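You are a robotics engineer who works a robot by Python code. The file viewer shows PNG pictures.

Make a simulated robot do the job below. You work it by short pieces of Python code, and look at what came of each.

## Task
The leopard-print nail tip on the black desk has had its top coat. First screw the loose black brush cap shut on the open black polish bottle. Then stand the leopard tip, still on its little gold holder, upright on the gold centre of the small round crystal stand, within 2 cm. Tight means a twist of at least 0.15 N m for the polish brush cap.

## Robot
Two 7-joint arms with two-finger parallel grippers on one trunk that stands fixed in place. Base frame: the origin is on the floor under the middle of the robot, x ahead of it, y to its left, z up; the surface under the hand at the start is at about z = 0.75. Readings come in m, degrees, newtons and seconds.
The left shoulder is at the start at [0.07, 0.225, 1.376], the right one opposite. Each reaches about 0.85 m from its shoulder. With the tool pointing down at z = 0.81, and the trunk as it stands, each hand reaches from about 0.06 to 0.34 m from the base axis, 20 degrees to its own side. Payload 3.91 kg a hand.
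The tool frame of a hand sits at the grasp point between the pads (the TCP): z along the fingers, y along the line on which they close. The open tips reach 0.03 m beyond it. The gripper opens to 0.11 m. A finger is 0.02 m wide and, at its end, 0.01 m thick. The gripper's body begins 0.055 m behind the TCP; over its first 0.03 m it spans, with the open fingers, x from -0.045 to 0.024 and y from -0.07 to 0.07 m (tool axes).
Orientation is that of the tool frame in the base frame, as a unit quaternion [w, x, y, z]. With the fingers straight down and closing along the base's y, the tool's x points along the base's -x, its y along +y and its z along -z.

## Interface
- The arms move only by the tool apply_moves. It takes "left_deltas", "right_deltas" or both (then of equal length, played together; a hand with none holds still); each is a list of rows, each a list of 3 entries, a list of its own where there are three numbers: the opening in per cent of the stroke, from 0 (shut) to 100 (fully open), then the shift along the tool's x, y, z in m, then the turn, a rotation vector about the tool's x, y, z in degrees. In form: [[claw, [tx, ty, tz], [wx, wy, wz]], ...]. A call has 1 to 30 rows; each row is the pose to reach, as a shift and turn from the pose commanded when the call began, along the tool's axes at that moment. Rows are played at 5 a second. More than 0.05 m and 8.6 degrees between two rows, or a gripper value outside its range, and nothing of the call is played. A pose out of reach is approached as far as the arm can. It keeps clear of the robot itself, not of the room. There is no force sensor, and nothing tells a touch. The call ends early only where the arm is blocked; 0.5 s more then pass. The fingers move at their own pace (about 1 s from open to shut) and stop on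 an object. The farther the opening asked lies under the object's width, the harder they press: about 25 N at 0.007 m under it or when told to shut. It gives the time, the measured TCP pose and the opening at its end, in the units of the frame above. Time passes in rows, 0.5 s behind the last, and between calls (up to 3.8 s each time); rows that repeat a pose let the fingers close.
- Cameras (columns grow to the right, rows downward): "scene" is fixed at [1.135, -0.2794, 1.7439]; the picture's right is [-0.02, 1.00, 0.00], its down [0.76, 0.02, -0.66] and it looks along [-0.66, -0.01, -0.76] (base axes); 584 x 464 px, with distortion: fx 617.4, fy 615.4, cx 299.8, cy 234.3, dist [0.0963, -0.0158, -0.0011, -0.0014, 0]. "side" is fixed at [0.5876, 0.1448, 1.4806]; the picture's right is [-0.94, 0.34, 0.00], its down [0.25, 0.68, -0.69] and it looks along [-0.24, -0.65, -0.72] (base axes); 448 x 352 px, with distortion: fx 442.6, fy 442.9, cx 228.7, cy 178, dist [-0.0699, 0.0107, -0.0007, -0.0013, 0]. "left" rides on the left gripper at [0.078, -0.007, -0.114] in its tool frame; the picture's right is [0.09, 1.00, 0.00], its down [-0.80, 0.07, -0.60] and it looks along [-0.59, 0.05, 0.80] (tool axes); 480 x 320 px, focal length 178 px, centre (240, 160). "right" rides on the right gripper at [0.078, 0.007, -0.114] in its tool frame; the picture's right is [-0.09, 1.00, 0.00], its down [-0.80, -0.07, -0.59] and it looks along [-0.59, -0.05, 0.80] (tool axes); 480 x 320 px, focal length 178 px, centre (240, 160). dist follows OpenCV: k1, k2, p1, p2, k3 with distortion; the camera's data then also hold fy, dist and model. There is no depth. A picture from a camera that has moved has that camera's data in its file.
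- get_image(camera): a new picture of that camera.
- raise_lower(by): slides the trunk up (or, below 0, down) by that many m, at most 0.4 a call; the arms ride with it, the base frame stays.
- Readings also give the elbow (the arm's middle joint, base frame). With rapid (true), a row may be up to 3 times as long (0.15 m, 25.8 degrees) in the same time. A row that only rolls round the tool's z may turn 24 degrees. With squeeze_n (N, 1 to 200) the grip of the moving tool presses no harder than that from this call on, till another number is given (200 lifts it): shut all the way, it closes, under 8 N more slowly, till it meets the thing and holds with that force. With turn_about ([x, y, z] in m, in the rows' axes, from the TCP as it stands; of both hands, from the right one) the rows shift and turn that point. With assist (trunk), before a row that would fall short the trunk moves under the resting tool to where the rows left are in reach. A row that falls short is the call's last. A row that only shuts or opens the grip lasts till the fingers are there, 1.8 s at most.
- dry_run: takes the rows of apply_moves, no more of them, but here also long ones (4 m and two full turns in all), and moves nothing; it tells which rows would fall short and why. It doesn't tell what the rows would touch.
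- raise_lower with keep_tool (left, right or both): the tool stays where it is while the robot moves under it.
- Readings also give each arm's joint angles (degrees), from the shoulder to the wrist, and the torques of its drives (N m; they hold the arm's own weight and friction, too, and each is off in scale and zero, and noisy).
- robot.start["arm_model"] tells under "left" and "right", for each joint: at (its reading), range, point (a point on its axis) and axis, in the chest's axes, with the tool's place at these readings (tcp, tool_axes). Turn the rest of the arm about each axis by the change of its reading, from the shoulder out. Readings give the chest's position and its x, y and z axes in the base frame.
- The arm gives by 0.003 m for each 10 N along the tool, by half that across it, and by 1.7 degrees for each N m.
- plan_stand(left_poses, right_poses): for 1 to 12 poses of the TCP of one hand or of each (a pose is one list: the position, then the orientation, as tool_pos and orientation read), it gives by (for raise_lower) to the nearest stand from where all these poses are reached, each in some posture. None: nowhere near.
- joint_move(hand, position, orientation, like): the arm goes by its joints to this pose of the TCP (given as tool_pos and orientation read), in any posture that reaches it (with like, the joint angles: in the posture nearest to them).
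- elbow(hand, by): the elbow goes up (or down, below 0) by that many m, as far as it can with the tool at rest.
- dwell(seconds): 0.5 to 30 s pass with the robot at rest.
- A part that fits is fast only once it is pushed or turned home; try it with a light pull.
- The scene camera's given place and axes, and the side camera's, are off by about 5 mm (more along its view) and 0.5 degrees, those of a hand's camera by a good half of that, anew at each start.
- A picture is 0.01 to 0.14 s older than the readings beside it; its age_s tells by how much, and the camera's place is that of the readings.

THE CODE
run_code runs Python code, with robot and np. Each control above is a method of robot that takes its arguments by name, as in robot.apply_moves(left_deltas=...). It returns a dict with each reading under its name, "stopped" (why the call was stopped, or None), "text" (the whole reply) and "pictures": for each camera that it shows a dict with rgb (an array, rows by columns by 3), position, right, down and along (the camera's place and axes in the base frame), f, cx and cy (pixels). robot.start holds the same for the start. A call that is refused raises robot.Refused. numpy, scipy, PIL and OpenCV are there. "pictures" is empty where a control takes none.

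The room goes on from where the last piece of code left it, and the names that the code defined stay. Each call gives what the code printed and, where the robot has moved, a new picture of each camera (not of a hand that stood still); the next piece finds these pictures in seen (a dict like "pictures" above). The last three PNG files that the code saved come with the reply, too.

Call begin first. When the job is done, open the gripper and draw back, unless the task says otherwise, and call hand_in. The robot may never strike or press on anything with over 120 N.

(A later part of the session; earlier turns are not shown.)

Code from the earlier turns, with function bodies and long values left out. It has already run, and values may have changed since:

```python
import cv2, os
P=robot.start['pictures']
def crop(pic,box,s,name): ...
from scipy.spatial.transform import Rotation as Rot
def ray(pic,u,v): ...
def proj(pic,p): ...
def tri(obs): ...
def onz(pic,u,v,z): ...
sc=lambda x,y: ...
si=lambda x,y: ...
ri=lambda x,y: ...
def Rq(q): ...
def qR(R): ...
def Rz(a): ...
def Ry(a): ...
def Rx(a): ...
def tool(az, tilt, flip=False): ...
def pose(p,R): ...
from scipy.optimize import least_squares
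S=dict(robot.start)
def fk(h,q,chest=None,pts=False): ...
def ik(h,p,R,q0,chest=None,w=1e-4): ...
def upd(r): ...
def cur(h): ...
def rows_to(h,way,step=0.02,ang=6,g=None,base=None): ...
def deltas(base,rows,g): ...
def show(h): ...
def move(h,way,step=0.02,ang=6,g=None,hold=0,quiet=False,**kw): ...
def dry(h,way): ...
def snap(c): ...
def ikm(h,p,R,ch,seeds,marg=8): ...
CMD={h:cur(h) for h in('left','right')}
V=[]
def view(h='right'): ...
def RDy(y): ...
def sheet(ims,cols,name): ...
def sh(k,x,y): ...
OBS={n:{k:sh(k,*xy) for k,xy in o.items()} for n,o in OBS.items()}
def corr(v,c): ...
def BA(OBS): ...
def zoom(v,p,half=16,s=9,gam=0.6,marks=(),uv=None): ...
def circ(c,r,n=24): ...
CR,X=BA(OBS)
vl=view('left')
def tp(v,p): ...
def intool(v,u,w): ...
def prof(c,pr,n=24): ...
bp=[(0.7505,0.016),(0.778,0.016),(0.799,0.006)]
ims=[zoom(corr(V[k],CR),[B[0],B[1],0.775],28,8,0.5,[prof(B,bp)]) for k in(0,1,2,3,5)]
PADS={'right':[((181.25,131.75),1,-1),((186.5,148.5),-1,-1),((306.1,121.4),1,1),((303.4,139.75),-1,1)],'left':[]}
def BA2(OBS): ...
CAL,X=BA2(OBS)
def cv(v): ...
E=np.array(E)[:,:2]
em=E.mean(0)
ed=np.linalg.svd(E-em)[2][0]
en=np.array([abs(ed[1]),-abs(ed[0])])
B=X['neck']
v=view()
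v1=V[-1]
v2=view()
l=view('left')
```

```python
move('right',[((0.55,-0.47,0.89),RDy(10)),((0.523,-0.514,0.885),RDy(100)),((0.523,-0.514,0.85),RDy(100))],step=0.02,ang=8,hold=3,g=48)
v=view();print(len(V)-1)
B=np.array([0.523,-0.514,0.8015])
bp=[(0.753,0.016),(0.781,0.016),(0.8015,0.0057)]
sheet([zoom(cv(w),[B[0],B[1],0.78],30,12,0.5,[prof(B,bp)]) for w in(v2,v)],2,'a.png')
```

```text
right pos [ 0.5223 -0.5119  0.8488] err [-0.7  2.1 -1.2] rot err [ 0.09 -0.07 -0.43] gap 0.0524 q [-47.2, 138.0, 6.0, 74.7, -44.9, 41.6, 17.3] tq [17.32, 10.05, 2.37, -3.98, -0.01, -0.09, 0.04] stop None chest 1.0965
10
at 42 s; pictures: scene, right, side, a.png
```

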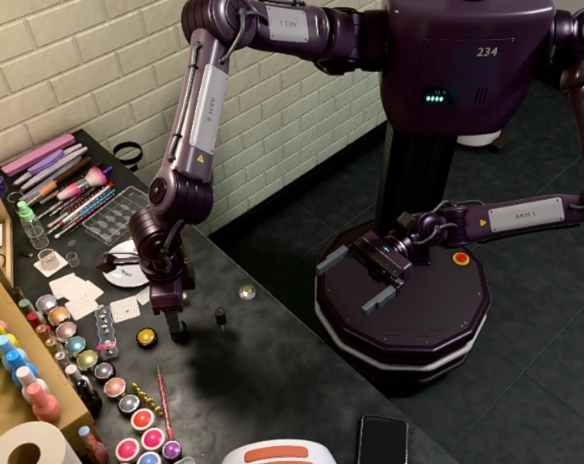

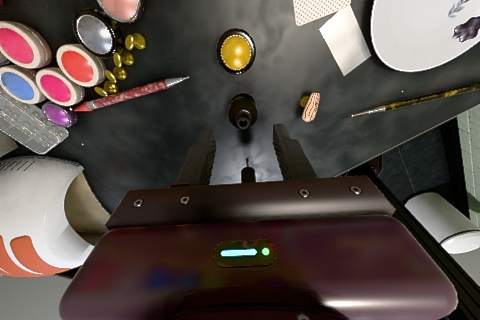

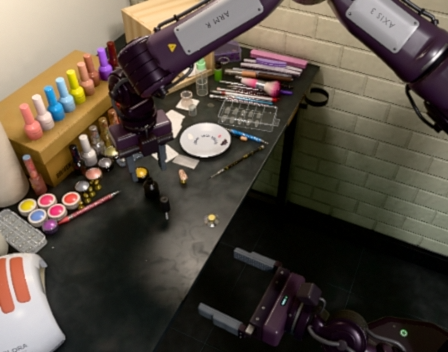

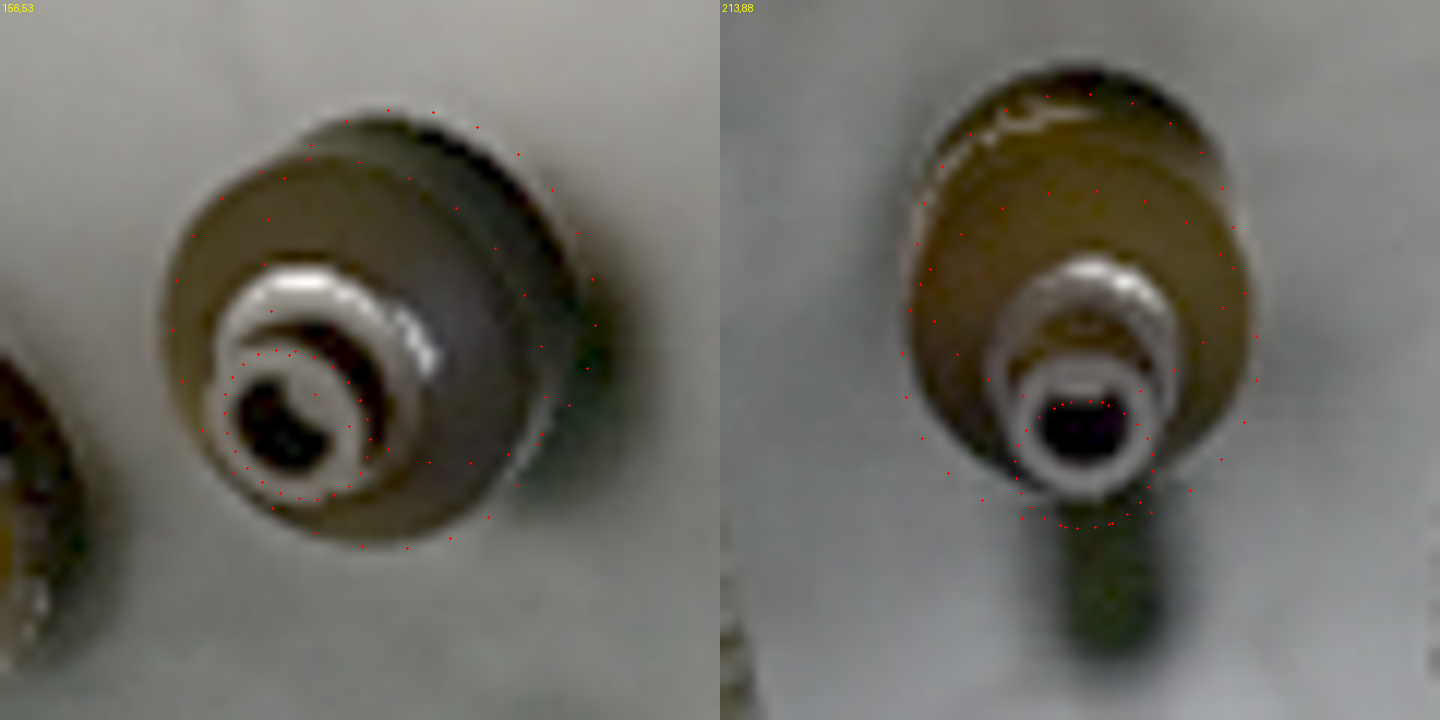

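```python
OBS['neck2']={8:(179.5,87.5),10:(242.8,122.9)}
OBS['cap'][8]=(259.9,65.1);OBS['sp1'][7]=(184.2,105.9)
def blob(v,p,half=22,thr=0.55):
    u,w=proj(cv(v),p);x0,y0=int(u)-half,int(w)-half
    if x0<0 or y0<0: return None
    a=v['rgb'][y0:y0+2*half,x0:x0+2*half].astype(float)
    m=((a[...,0]>110)&(a[...,1]>80)).astype(np.uint8)&((a[...,0]-a[...,2])>35).astype(np.uint8)
    return x0,y0,m
ims=[]
for k in (0,1,2,4,5,6,8,10):
    ims.append(zoom(cv(V[k]),X['pink'],14,8,0.7,[X['pink']]))
for k in (0,1,2,4,5,6,8,10):
    ims.append(zoom(cv(V[k]),[0.5334,-0.5691,0.771],22,5,0.7,[circ([0.5334,-0.5691,0.771],0.013)]))
sheet(ims,8,'a.png')
CAL,X=BA2(OBS)
for k in (0,3,8,10): 
    w=V[k];print(w['R'].T@(w['position']-w['tcp']),w['R'].T@w['along'],w['R'].T@w['right'])
```

```text
cam [-0.5567 -3.74   -1.2163] [-0.2383  0.2829 -0.075 ] sd [0.53 0.45 0.99]
cam [-2.0218  2.9875  2.0458] [-0.2576 -0.2233 -0.0401] sd [1.59 1.42 2.23]
pad [0.0092 0.0293] rms px 0.4702790370869275 max 1.0230597639711618
stand [ 0.4252 -0.4001  0.77  ] [0.4  0.43 1.67]
cap [ 0.508  -0.4389  0.8167] [0.16 0.18 1.21]
neck [ 0.5608 -0.4566  0.8016] [0.39 0.25 1.31]
sp1 [ 0.5558 -0.5323  0.7519] [0.66 0.72 2.29]
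sp3 [ 0.4213 -0.4628  0.7531] [0.45 0.3  1.96]
pink [ 0.5833 -0.5435  0.7597] [0.68 0.69 1.77]
neck2 [ 0.5232 -0.5159  0.7976] [0.32 0.34 1.25]
[ 0.0796  0.0071 -0.1142] [-0.5936 -0.0534  0.803 ] [-0.0899  0.9959 -0.0003]
[ 0.0757  0.0072 -0.1137] [-0.5929 -0.0537  0.8034] [-0.09   0.996  0.   ]
[ 0.0792  0.0077 -0.1143] [-0.5943 -0.0517  0.8026] [-0.0856  0.9963  0.0009]
[ 0.0792  0.0066 -0.1131] [-0.5899 -0.0517  0.8058] [-0.0884  0.9961 -0.0008]
at 42 s; pictures: a.png
```

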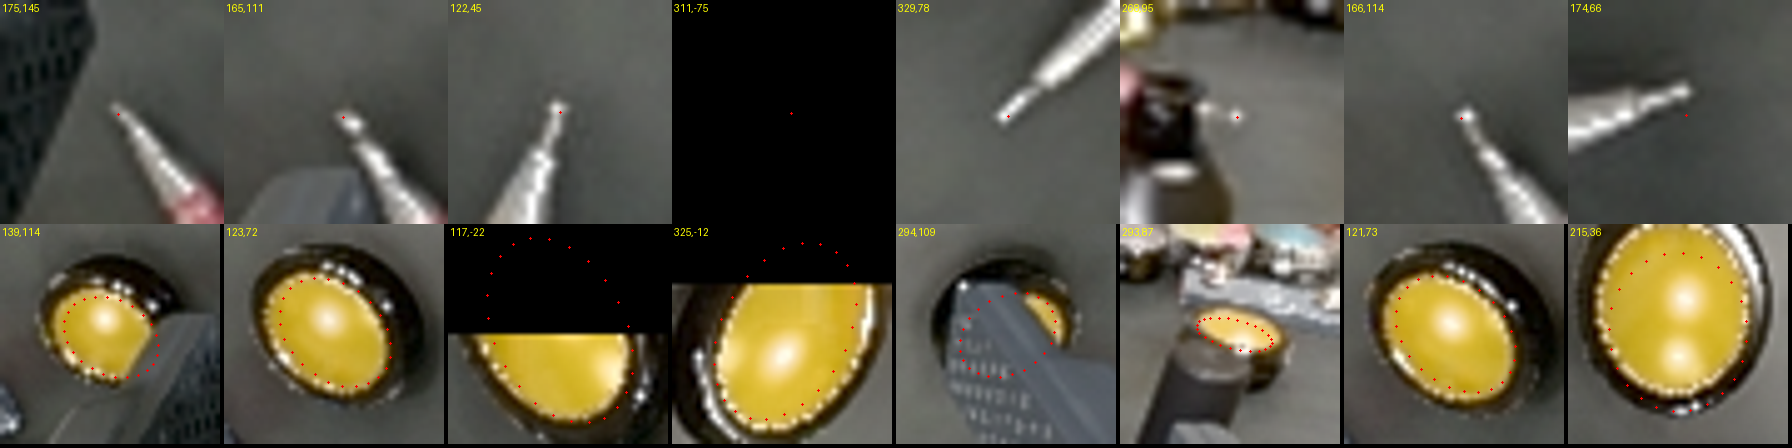

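```python
print(S['right_tool_pos'],S['right_orientation'],S['t'])
for i in range(3):
    r=robot.get_image(camera='right');p=r['pictures']['right']
    if i==0: print(r.keys())
    if 'right_tool_pos' in r:
        R=Rq(r['right_orientation']);print(r['t'],r['right_tool_pos'],r['right_orientation'],R.T@(p['position']-r['right_tool_pos']),R.T@p['along'],R.T@p['right'])
    else: print(p['position'],p['along'])
r=upd(robot.dwell(seconds=1));print(r['t'],r['right_tool_pos'],r['right_orientation'])
p=snap('right');R=Rq(r['right_orientation']);print(R.T@(p['position']-r['right_tool_pos']),R.T@p['along'],R.T@p['right'])
for h in('right','left'):
    p=P[h];R=Rq(robot.start[h+'_orientation']);print(R.T@(p['position']-robot.start[h+'_tool_pos']),R.T@p['along'],R.T@p['right'])
```

```text
[0.5223, -0.5119, 0.8488] [-0.001, 0.764, -0.646, 0.0] 42.1
dict_keys(['stopped', 'text', 'taken', 'pictures'])
[ 0.5288 -0.5913  0.9618] [-0.046   0.5915 -0.805 ]
[ 0.5288 -0.5913  0.9618] [-0.046   0.5915 -0.805 ]
[ 0.5288 -0.5913  0.9618] [-0.046   0.5915 -0.805 ]
43.1 [0.5224, -0.5119, 0.849] [-0.001, 0.764, -0.646, 0.0]
[ 0.0792  0.0067 -0.1131] [-0.5899 -0.0521  0.8057] [-0.0888  0.996  -0.0005]
[ 0.0788  0.0048 -0.1144] [-0.5926 -0.0525  0.8037] [-0.0881  0.9961  0.    ]
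[ 0.079  -0.0074 -0.1148] [-0.5941  0.0516  0.8027] [0.0883 0.9961 0.0014]
at 43 s; pictures: scene, side
```

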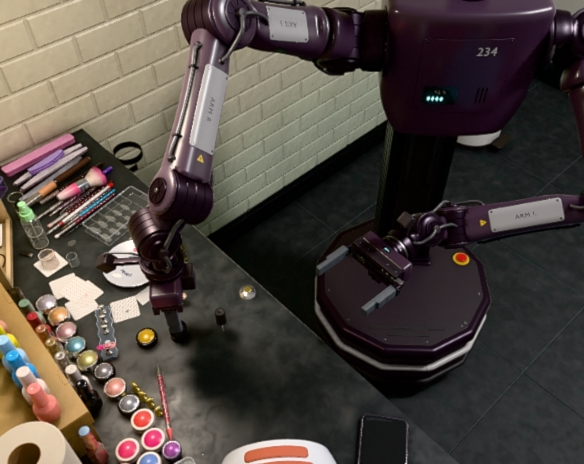

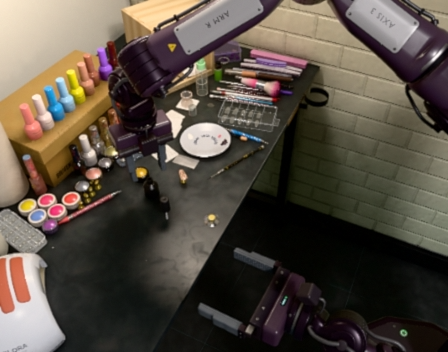

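```python
cm=[((0.50,-0.45,0.88),0),((0.56,-0.45,0.88),0),((0.51,-0.43,0.88),60),((0.47,-0.43,0.88),120),((0.45,-0.46,0.88),180),((0.47,-0.48,0.88),240)]
cm={k:c for k,c in enumerate(cm)};cm[8]=((0.5607,-0.4566,0.865),0);cm[10]=((0.523,-0.514,0.85),100)
MR=np.array([V[k]['R'].T@np.c_[V[k]['right'],V[k]['down'],V[k]['along']] for k in cm]);MRm=Rot.from_matrix(MR).mean().as_matrix()
print(MRm.T,np.mean([V[k]['R'].T@(V[k]['position']-V[k]['tcp']) for k in cm],0))
for k,(p,y) in cm.items():
    w=V[k];Rc=np.c_[w['right'],w['down'],w['along']]@MRm.T
    t=w['position']-Rc@np.array([0.078,0.007,-0.114])
    print(k,'reading-cmd',((w['tcp']-p)*1000).round(1),Rot.from_matrix(w['R']@RDy(y).T).as_rotvec(degrees=True).round(2),'| cam-cmd',((t-p)*1000).round(1),Rot.from_matrix(Rc@RDy(y).T).as_rotvec(degrees=True).round(2))
```

```text
[[-0.0884  0.9961 -0.    ]
 [-0.8006 -0.071  -0.595 ]
 [-0.5926 -0.0526  0.8038]] [ 0.0782  0.0069 -0.1144]
0 reading-cmd [-0.2 -0.6  0.1] [0.11 0.   0.11] | cam-cmd [-1.6 -0.6  0.4] [ 0.13 -0.08  0.02]
1 reading-cmd [-0.7 -0.5 -0.3] [0.11 0.   0.11] | cam-cmd [-2.4 -1.4  0.9] [ 0.08 -0.02  0.14]
2 reading-cmd [ 1.1 -0.1 -1.7] [-0.24 -0.27 -0.25] | cam-cmd [ 0.8 -0.3 -0.2] [-0.27 -0.2  -0.13]
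3 reading-cmd [ 0.9 -0.9 -1.2] [-0.06 -0.1  -0.16] | cam-cmd [-0.3  1.1 -1.5] [-0.03 -0.09 -0.25]
4 reading-cmd [-0.3 -0.8 -0.7] [-0.34 -0.11  0.11] | cam-cmd [-0.9 -0.3 -0.9] [-0.33 -0.05  0.09]
5 reading-cmd [ 0.9  1.7 -0.9] [ 0.1   0.06 -0.25] | cam-cmd [0.4 0.4 0.1] [ 0.13  0.03 -0.36]
8 reading-cmd [ 1.1 -1.3 -1.5] [-0.11  0.11 -0.34] | cam-cmd [ 0.2 -0.5 -1.1] [-0.18  0.01 -0.18]
10 reading-cmd [-0.7  2.1 -1.2] [ 0.09 -0.07 -0.43] | cam-cmd [-0.2  0.5 -2.4] [-0.12 -0.05 -0.43]
at 43 s; pictures: none, as the robot has not moved
```

```python
MNT={'right':(np.array([0.0782,0.007,-0.1143]),MRm)}
F=np.diag([1,-1,1.]);MNT['left']=(F@MNT['right'][0],F@MRm@np.diag([-1,1,1.]))
print(MNT['left'][1].T)
def fix(w):
    if 'tcp_r' not in w: w['tcp_r'],w['R_r']=w['tcp'],w['R']
    t,M=MNT[w['hand']];Rc=np.c_[w['right'],w['down'],w['along']]@M.T
    Rc=Rot.from_matrix(Rc).as_matrix();w['R']=Rc;w['tcp']=w['position']-Rc@t;return w
for w in V: fix(w)
def view(h='right'):
    p=dict(snap(h));p['tcp'],p['R']=cur(h);p['hand']=h;p['cmd']=CMD[h];V.append(fix(p));return p
OBS['pink']={0:(175+116/8-.5,145+108/8-.5),1:(165+(345-224)/8-.5,111+117/8-.5),2:(122+(559-448)/8-.5,45+107/8-.5),5:(329+(1003-896)/8-.5,78+117/8-.5),6:(282.1,108.9),8:(166+(1466-1344)/8-.5,114+115/8-.5),10:(174+(1683-1568)/8-.5,66+91/8-.5)}
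CAL,X=BA2(OBS)
sheet([zoom(cv(V[6]),tp(V[6],(0,s*0.055,0.02)),24,12,0.8,[[tp(V[6],(x,s*0.055,0.029)) for x in(-0.009,0.009)]]) for s in(-1,1)]+[zoom(cv(V[9]),tp(V[9],(0,s*0.055,0.02)),24,12,0.8,[[tp(V[9],(x,s*0.055,0.029)) for x in(-0.009,0.009)]]) for s in(-1,1)],2,'a.png')
```

```text
[[ 0.0884  0.9961  0.    ]
 [-0.8006  0.071  -0.595 ]
 [-0.5926  0.0526  0.8038]]
cam [ 0.0982 -3.613  -0.6259] [-0.2174  0.2517 -0.0529] sd [0.51 0.44 0.98]
cam [-3.562   2.1731  0.9413] [-0.2282 -0.4587  0.0404] sd [1.6  1.42 2.22]
pad [0.0091 0.0291] rms px 0.4104490260440123 max 1.1004829063833768
stand [ 0.4246 -0.3995  0.7672] [0.39 0.4  1.6 ]
cap [ 0.5081 -0.4386  0.8137] [0.16 0.18 1.15]
neck [ 0.5617 -0.4567  0.7984] [0.36 0.25 1.23]
sp1 [ 0.5563 -0.5332  0.749 ] [0.65 0.68 2.2 ]
sp3 [ 0.4207 -0.4629  0.7503] [0.42 0.3  1.88]
pink [ 0.5847 -0.5455  0.7542] [0.38 0.36 1.26]
neck2 [ 0.523  -0.5162  0.7962] [0.32 0.34 1.26]
at 43 s; pictures: a.png
```

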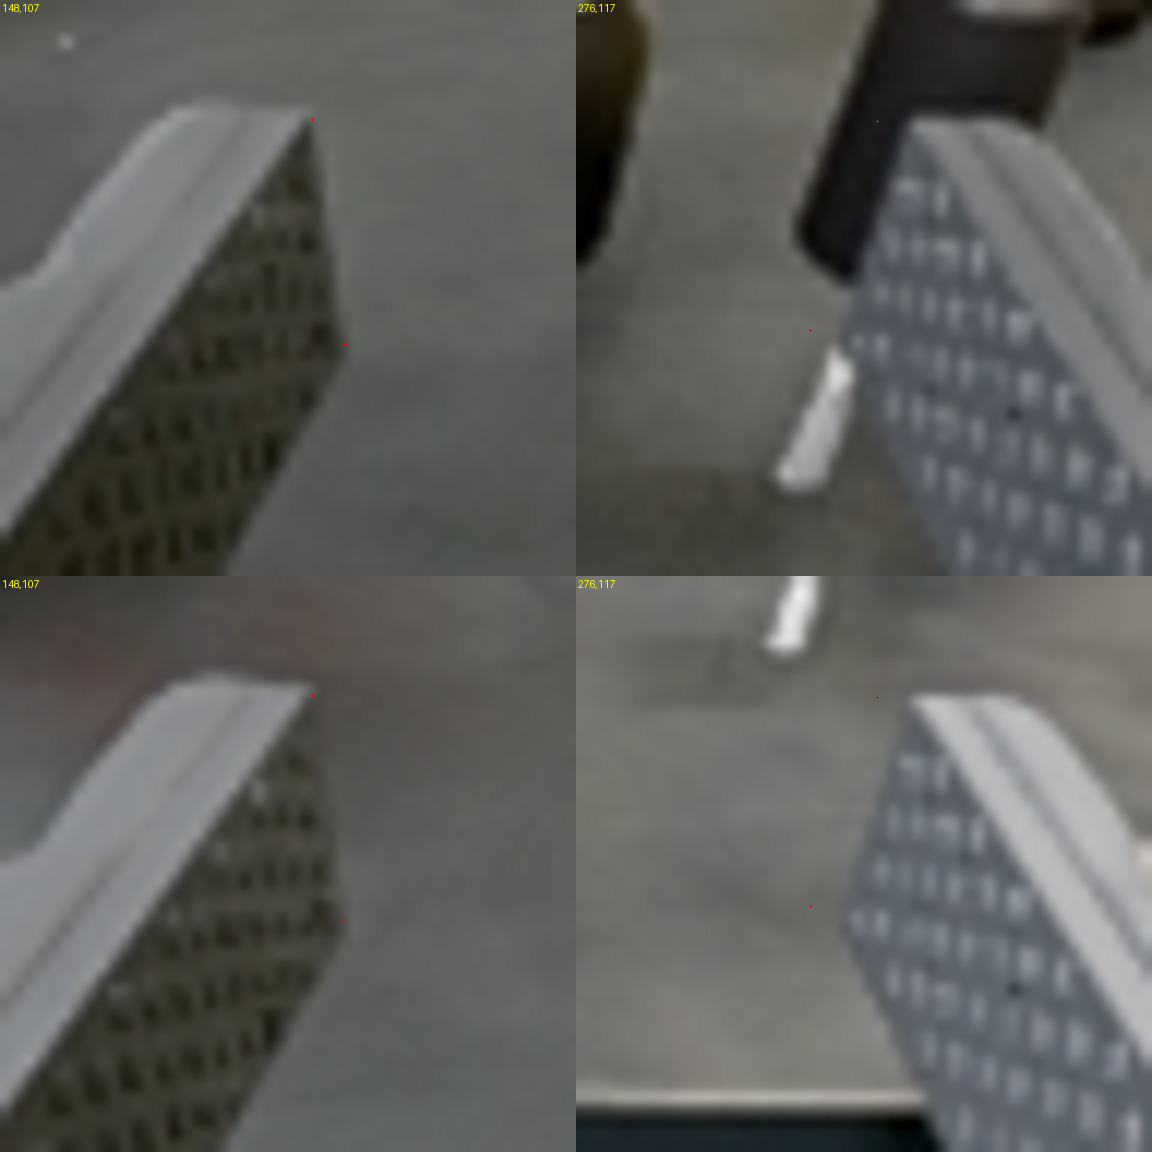

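```python
PADS['left']=[((173.75,115.8),1,-1),((176.25,135.8),-1,-1),((303.5,126.5),1,1),((297.3,145.7),-1,1)]
CAL,X=BA2(OBS)
B=X['neck2'].copy();ZD=0.7495
bp=[(ZD,0.016),(ZD+0.028,0.016),(ZD+0.0475,0.006)]
move('right',[((B[0],B[1],0.815),RDy(100))],step=0.01,hold=2)
va=view()
a=zoom(cv(va),[B[0],B[1],0.78],40,9,0.5,[prof(B,bp)])
a.save('a.png')
```

```text
cam [ 0.227  -3.5775 -1.7407] [-0.2143  0.2693 -0.049 ] sd [0.51 0.44 0.61]
cam [-5.1581 -0.1335  2.4851] [-0.569  -0.2726 -0.2635] sd [0.65 0.67 0.77]
pad [0.0094 0.0281] rms px 0.43173871045566325 max 1.153224888698773
stand [ 0.4244 -0.3993  0.7675] [0.38 0.4  1.29]
cap [ 0.5083 -0.4385  0.8135] [0.15 0.17 0.51]
neck [ 0.5622 -0.4567  0.7982] [0.32 0.25 0.65]
sp1 [ 0.5565 -0.5335  0.7491] [0.65 0.67 1.96]
sp3 [ 0.4204 -0.4629  0.7505] [0.41 0.3  1.6 ]
pink [ 0.5848 -0.5457  0.7547] [0.37 0.36 0.85]
neck2 [ 0.5229 -0.5162  0.797 ] [0.32 0.34 0.96]
right pos [ 0.5229 -0.5169  0.8153] err [-0.0253 -0.6516  0.3   ] rot err [ 0.09 -0.07 -0.43] gap 0.0524 q [-52.2, 136.9, 7.4, 73.3, -41.9, 39.4, 18.3] tq [18.0, 8.91, 2.09, -3.51, -0.09, -0.17, -0.03] stop None chest 1.0965
at 44 s; pictures: scene, right, side, a.png
```

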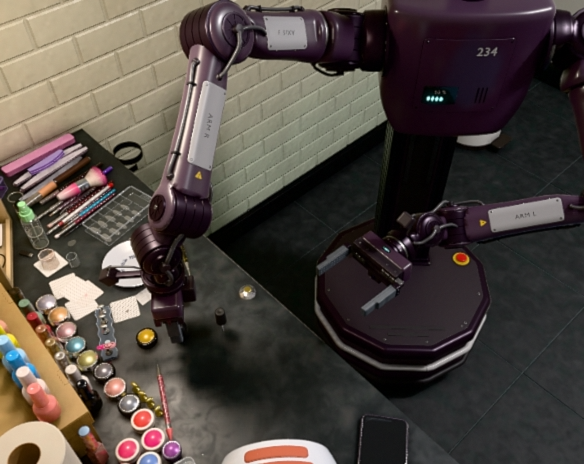

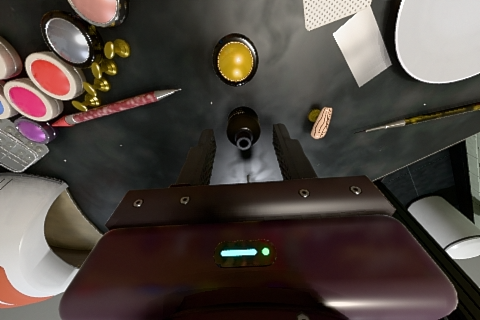

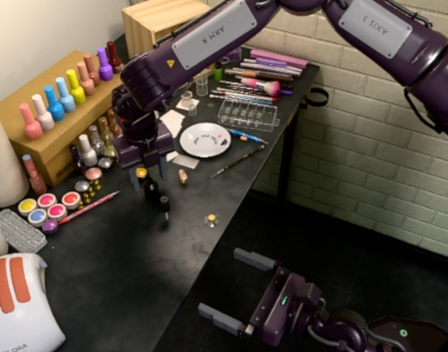

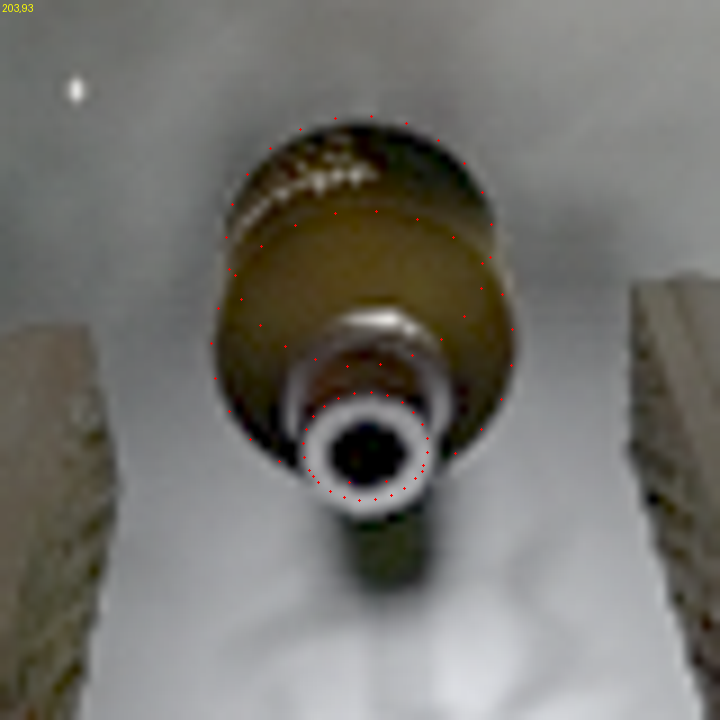

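```python
OBS['neck2'][len(V)-1]=(203+367/9-.5,93+456/9-.5)
pg=np.array([B[0],B[1]+0.0005,0.786])
move('right',[(pg,RDy(100))],step=0.008,hold=2)
move('right',[(pg,RDy(100))],g=0,hold=6,squeeze_n=15)
vb=view()
move('right',[(pg+[0,0,0.02],RDy(100))],step=0.007,hold=1)
vc=view()
sheet([zoom(cv(w),w['tcp']+[0,0,-0.01],40,9,0.5,[prof(w['tcp'],[(z+dz,r) for z,r in bp])]) for w,dz in((vb,0),(vc,0.02))],2,'a.png')
```

```text
right pos [ 0.5233 -0.5159  0.7852] err [ 0.3747 -0.1516 -0.8   ] rot err [ 0.09 -0.07 -0.43] gap 0.0524 q [-57.2, 136.4, 9.0, 71.6, -39.2, 37.7, 19.4] tq [18.29, 7.72, 2.08, -3.54, -0.09, -0.19, 0.01] stop None chest 1.0965
right pos [ 0.5229 -0.5154  0.7848] err [-0.0253  0.3484 -1.2   ] rot err [-0.13 -0.34 -0.34] gap 0.0321 q [-57.0, 136.2, 9.1, 72.1, -39.1, 37.2, 19.6] tq [17.76, 8.99, 2.21, -3.52, 0.0, -0.13, -0.02] stop None chest 1.0965
right pos [ 0.5232 -0.5158  0.8043] err [ 0.2747 -0.0516 -1.7   ] rot err [-0.13 -0.34 -0.34] gap 0.0321 q [-53.7, 136.6, 8.0, 73.1, -40.9, 38.4, 18.9] tq [17.27, 10.03, 2.28, -3.94, -0.11, -0.05, -0.04] stop None chest 1.0965
at 49 s; pictures: scene, right, side, a.png
```

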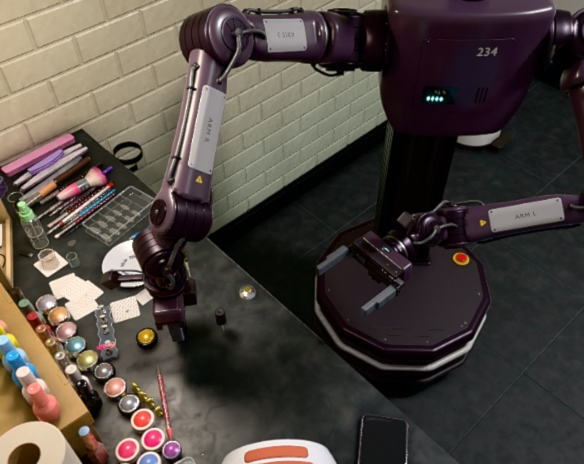

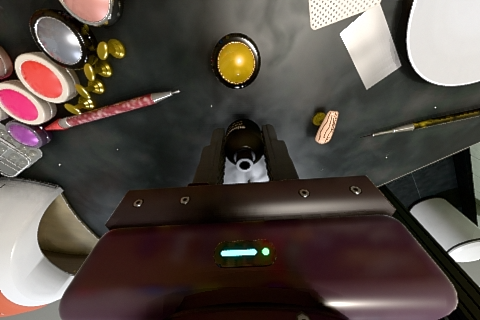

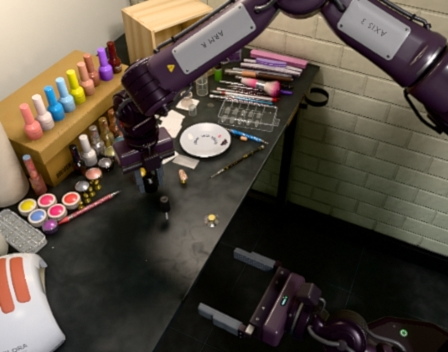

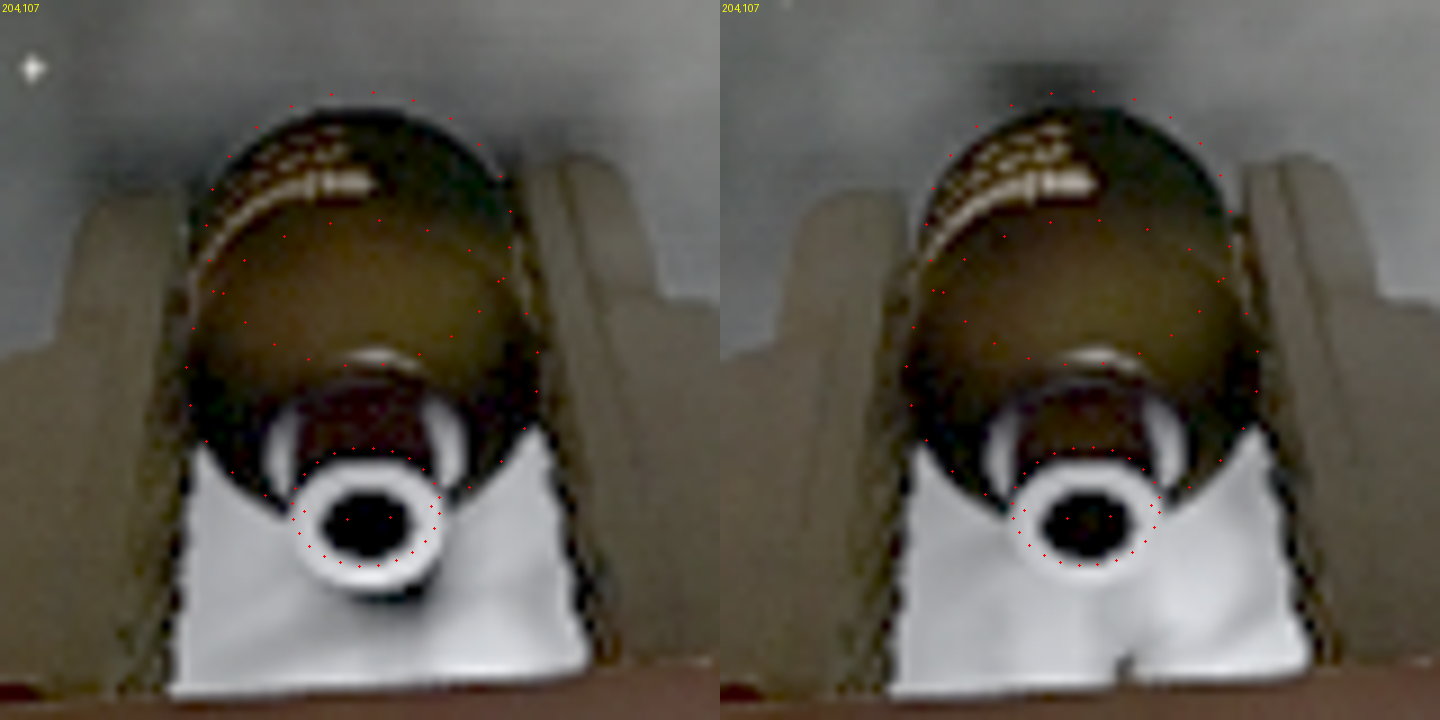

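```python
W=np.array([0.533,-0.319])
way=[((B[0],B[1],0.865),RDy(100)),((0.565,-0.46,0.865),RDy(100)),((0.56,-0.39,0.865),RDy(100)),((*W,0.85),RDy(100)),((*W,0.795),RDy(100))]
r=dry('right',way)
if 'every row' in r['text']:
    move('right',way,step=0.014,hold=2)
    vd=view();ve=view('left')
    print(vd['tcp'])
    zoom(cv(ve),[*W,0.78],45,9,0.7,[prof(W,[(z+0.009,r) for z,r in bp])]).save('a.png')
```

```text
every row is in reach
right pos [ 0.5344 -0.3187  0.7932] err [ 1.4  0.3 -1.8] rot err [-0.13 -0.34 -0.34] gap 0.0321 q [-58.8, 142.4, 31.1, 89.7, -51.2, 23.8, 38.2] tq [18.75, 4.12, 3.7, -2.67, -0.09, -0.05, -0.07] stop None chest 1.0962
[ 0.5328 -0.3214  0.7918]
at 55 s; pictures: scene, right, side, a.png
```

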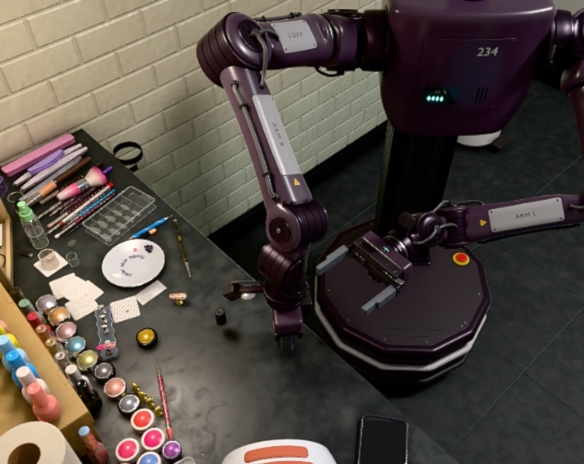

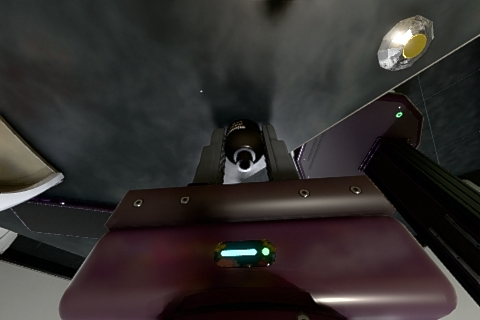

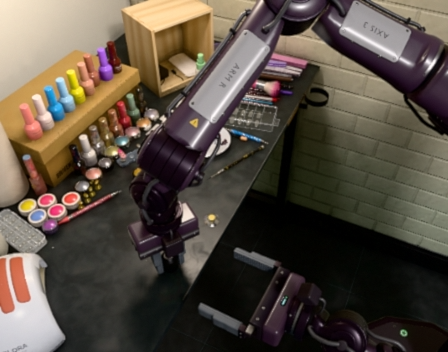

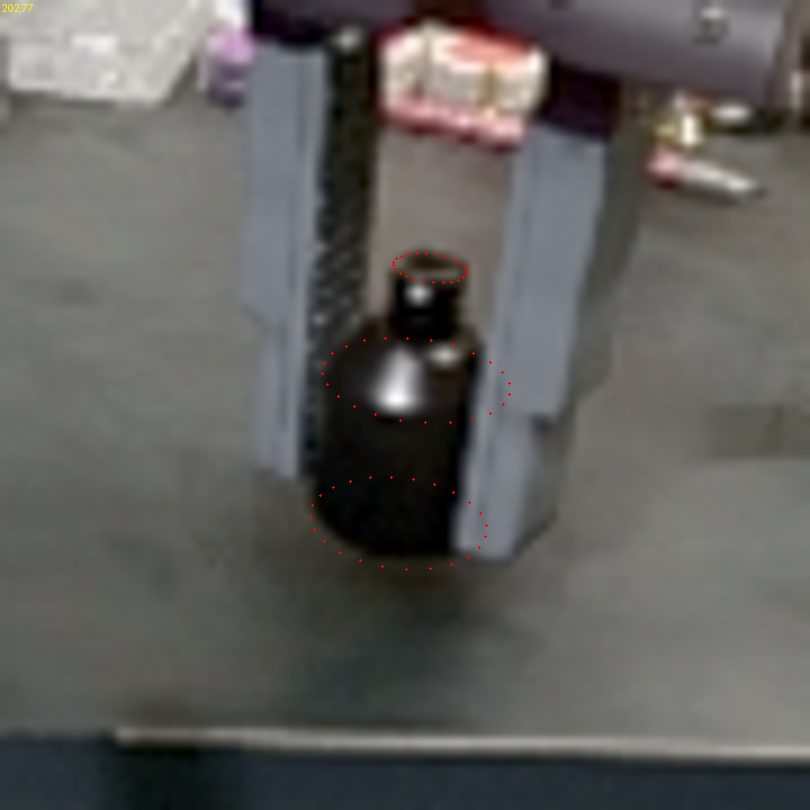

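```python
move('right',[((*W,0.7865),RDy(100))],step=0.003,hold=2)
vd=view();print(vd['tcp'])
move('right',[((*W,0.7865),RDy(100))],g=48,hold=4)
vd=view()
move('right',[((*W,0.85),RDy(100))],step=0.012,hold=2)
v_=view();ve=view('left');print(len(V))
sheet([zoom(cv(w),[*W,0.78],32,9,0.6,[prof(W,bp)]) for w in(vd,v_,ve)],3,'a.png')
```

```text
right pos [ 0.5351 -0.3189  0.7847] err [ 2.1  0.1 -1.8] rot err [-0.13 -0.34 -0.34] gap 0.0321 q [-60.1, 142.6, 31.0, 89.1, -50.4, 23.3, 38.3] tq [19.52, 3.38, 3.53, -2.26, 0.01, -0.17, -0.06] stop None chest 1.0962
[ 0.5346 -0.3196  0.784 ]
right pos [ 0.535  -0.3187  0.7846] err [ 2.   0.3 -1.9] rot err [-0.13 -0.34 -0.34] gap 0.0531 q [-60.1, 142.6, 31.0, 89.0, -50.4, 23.4, 38.3] tq [18.81, 4.05, 3.61, -2.43, -0.06, -0.11, 0.0] stop None chest 1.0962
right pos [ 0.5336 -0.3199  0.8495] err [ 0.6 -0.9 -0.5] rot err [-0.13 -0.34 -0.34] gap 0.0531 q [-51.1, 142.2, 30.8, 91.5, -56.2, 28.5, 37.1] tq [17.67, 5.94, 3.73, -2.83, -0.13, -0.05, 0.03] stop None chest 1.0962
20
at 60 s; pictures: scene, right, side, a.png
```

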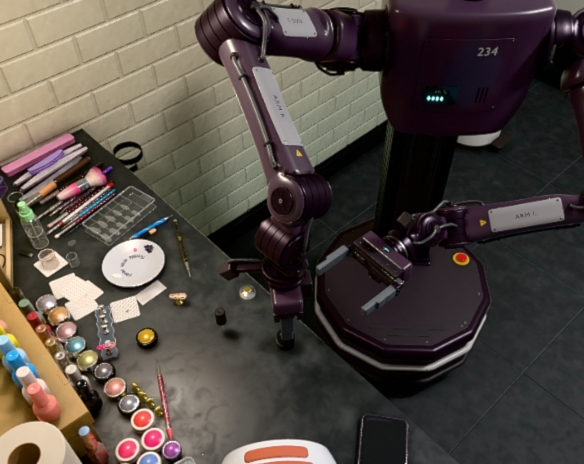

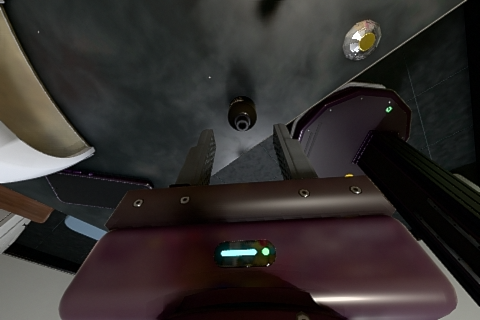

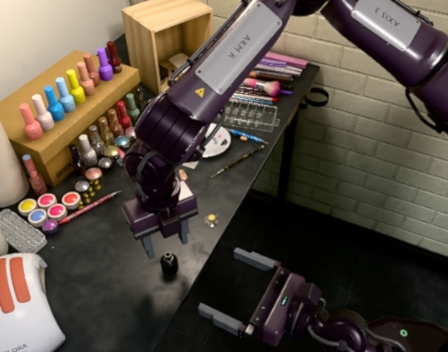

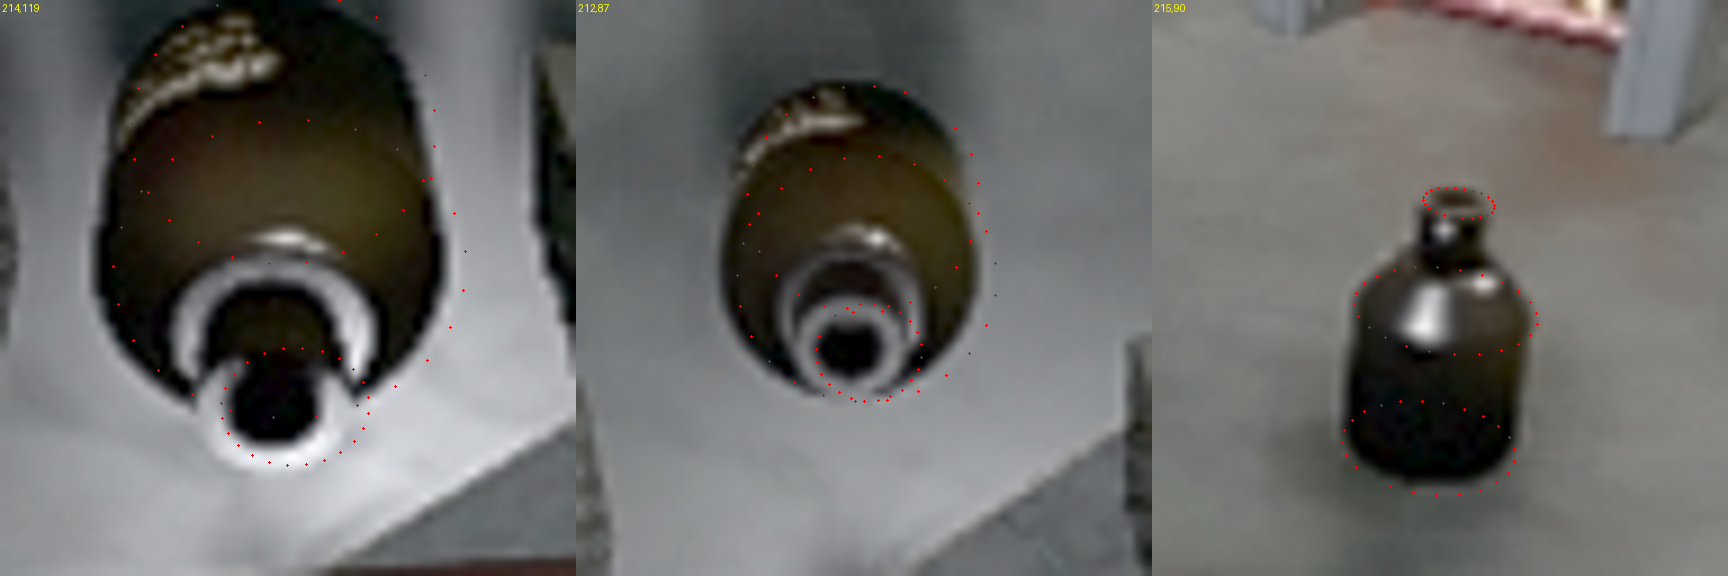

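```python
OBS['neck3']={17:(243.7,164.1),18:(241.8,125.2),19:(248.2,111.9)}
CAL,X=BA2(OBS)
Wb=X['neck3'].copy()
move('right',[((*W,0.89),RDy(100)),((0.508,-0.4385,0.89),RDy(90))],step=0.02,hold=1)
RL=tool(-46,88);fz=RL[:,2].copy();fz[2]=0;fz/=np.linalg.norm(fz)
def Lp(back,z): return np.array([Wb[0],Wb[1],z])-fz*back
way=[(Lp(0.10,0.80),RL),(Lp(0.075,0.772),RL)]
dry('left',way+[(Lp(0.015,0.769),RL)])
move('left',way,step=0.015,hold=2,g=60)
ve=view('left');print(ve['tcp'],len(V)-1)
zoom(cv(ve),[Wb[0],Wb[1],0.78],45,9,0.7,[prof(Wb,bp)]).save('a.png')
```

```text
cam [ 0.4186 -3.5811 -1.5033] [-0.212   0.2004 -0.0639] sd [0.5  0.43 0.59]
cam [-5.2565  0.0467  2.4919] [-0.5193 -0.2171 -0.224 ] sd [0.65 0.65 0.77]
pad [0.0094 0.0282] rms px 0.43109118156193316 max 1.1371524613339972
stand [ 0.4245 -0.3994  0.7677] [0.37 0.39 1.27]
cap [ 0.5083 -0.4385  0.8135] [0.15 0.17 0.51]
neck [ 0.5621 -0.4566  0.7983] [0.31 0.25 0.65]
sp1 [ 0.5564 -0.5333  0.7495] [0.64 0.65 1.93]
sp3 [ 0.4205 -0.4629  0.7508] [0.4  0.3  1.58]
pink [ 0.5848 -0.5456  0.7548] [0.37 0.35 0.84]
neck2 [ 0.5228 -0.5161  0.7975] [0.26 0.31 0.81]
neck3 [ 0.535  -0.3192  0.7971] [0.3  0.5  0.69]
right pos [ 0.5086 -0.4391  0.889 ] err [ 0.6 -0.6 -1. ] rot err [-0.   -0.32 -0.08] gap 0.0531 q [-41.7, 130.8, 23.8, 86.2, -65.8, 30.5, 26.1] tq [16.57, 10.35, 3.95, -2.61, -0.17, -0.18, 0.05] stop None chest 1.0962
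every row is in reach
left pos [ 0.4832 -0.2669  0.7711] err [ 0.3197 -1.61   -0.9   ] rot err [ 0.08 -0.1  -0.03] gap 0.0658 q [45.0, -2.0, -102.8, 70.5, 40.2, -18.2, -130.4] tq [13.06, -7.05, 6.29, 4.69, 1.45, 0.53, 0.11] stop None chest 1.0965
[ 0.4844 -0.267   0.7712] 20
at 65 s; pictures: scene, right, left, side, a.png
```

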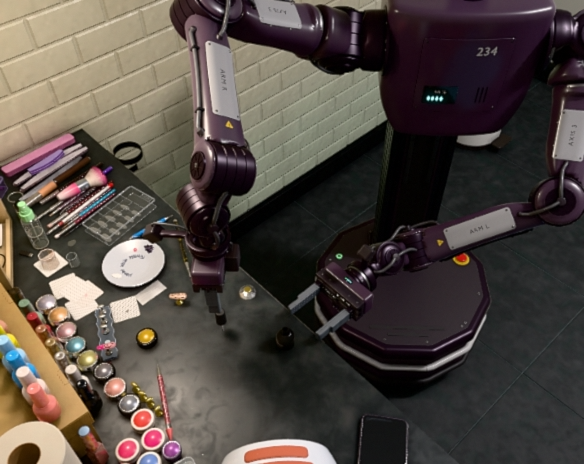

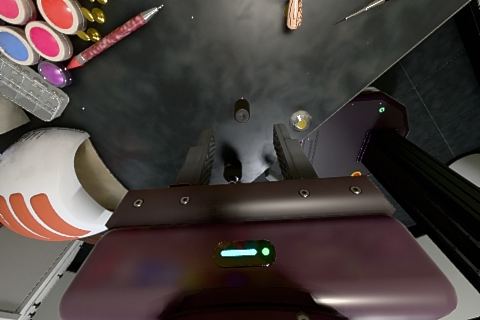

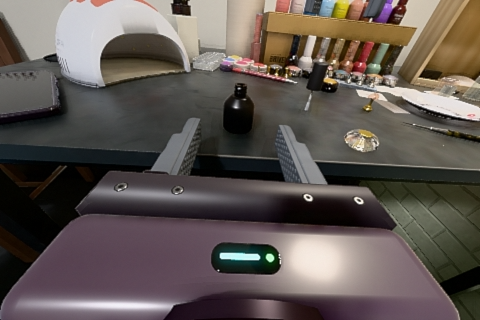

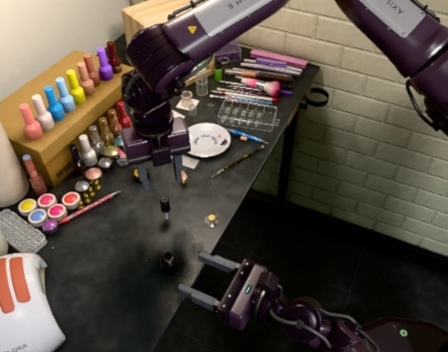

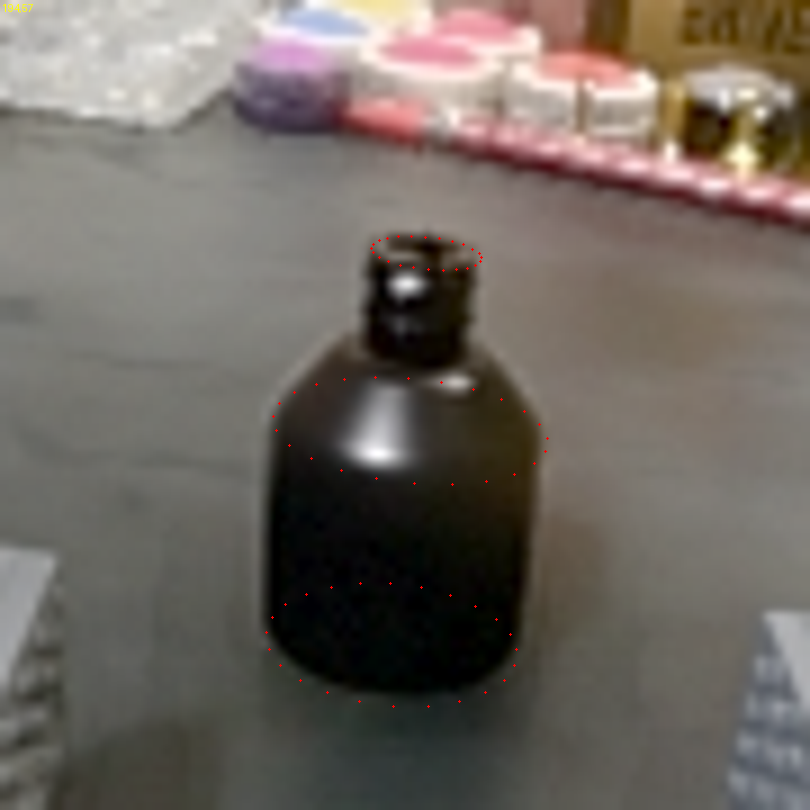

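```python
OBS['neck3'][20]=(194+421/9-.5,57+250/9-.5)
move('left',[(Lp(0.016,0.769),RL)],step=0.008,hold=2)
ve=view('left');print(ve['tcp'],len(V)-1,ve['R'].T@(np.array([Wb[0],Wb[1],0.768])-ve['tcp']))
zoom(cv(ve),[Wb[0],Wb[1],0.78],50,9,0.7,[prof(Wb,bp)]).save('a.png')
sheet([crop(snap('scene'),(240,270,380,390),6,'t.png'),crop(snap('side'),(130,215,270,335),6,'t.png')],2,'b.png');os.remove('t.png')
```

```text
left pos [ 0.5238 -0.3079  0.7689] err [-0.0652 -0.1689 -0.1   ] rot err [ 0.18 -0.05 -0.13] gap 0.0658 q [45.6, -12.7, -99.5, 52.6, 34.6, -12.6, -125.0] tq [12.82, -8.62, 5.32, 4.22, 1.64, 0.51, 0.1] stop None chest 1.0965
[ 0.5234 -0.3093  0.7687] 21 [-0.0002 -0.0014  0.0152]
at 67 s; pictures: scene, left, side, a.png, b.png
```

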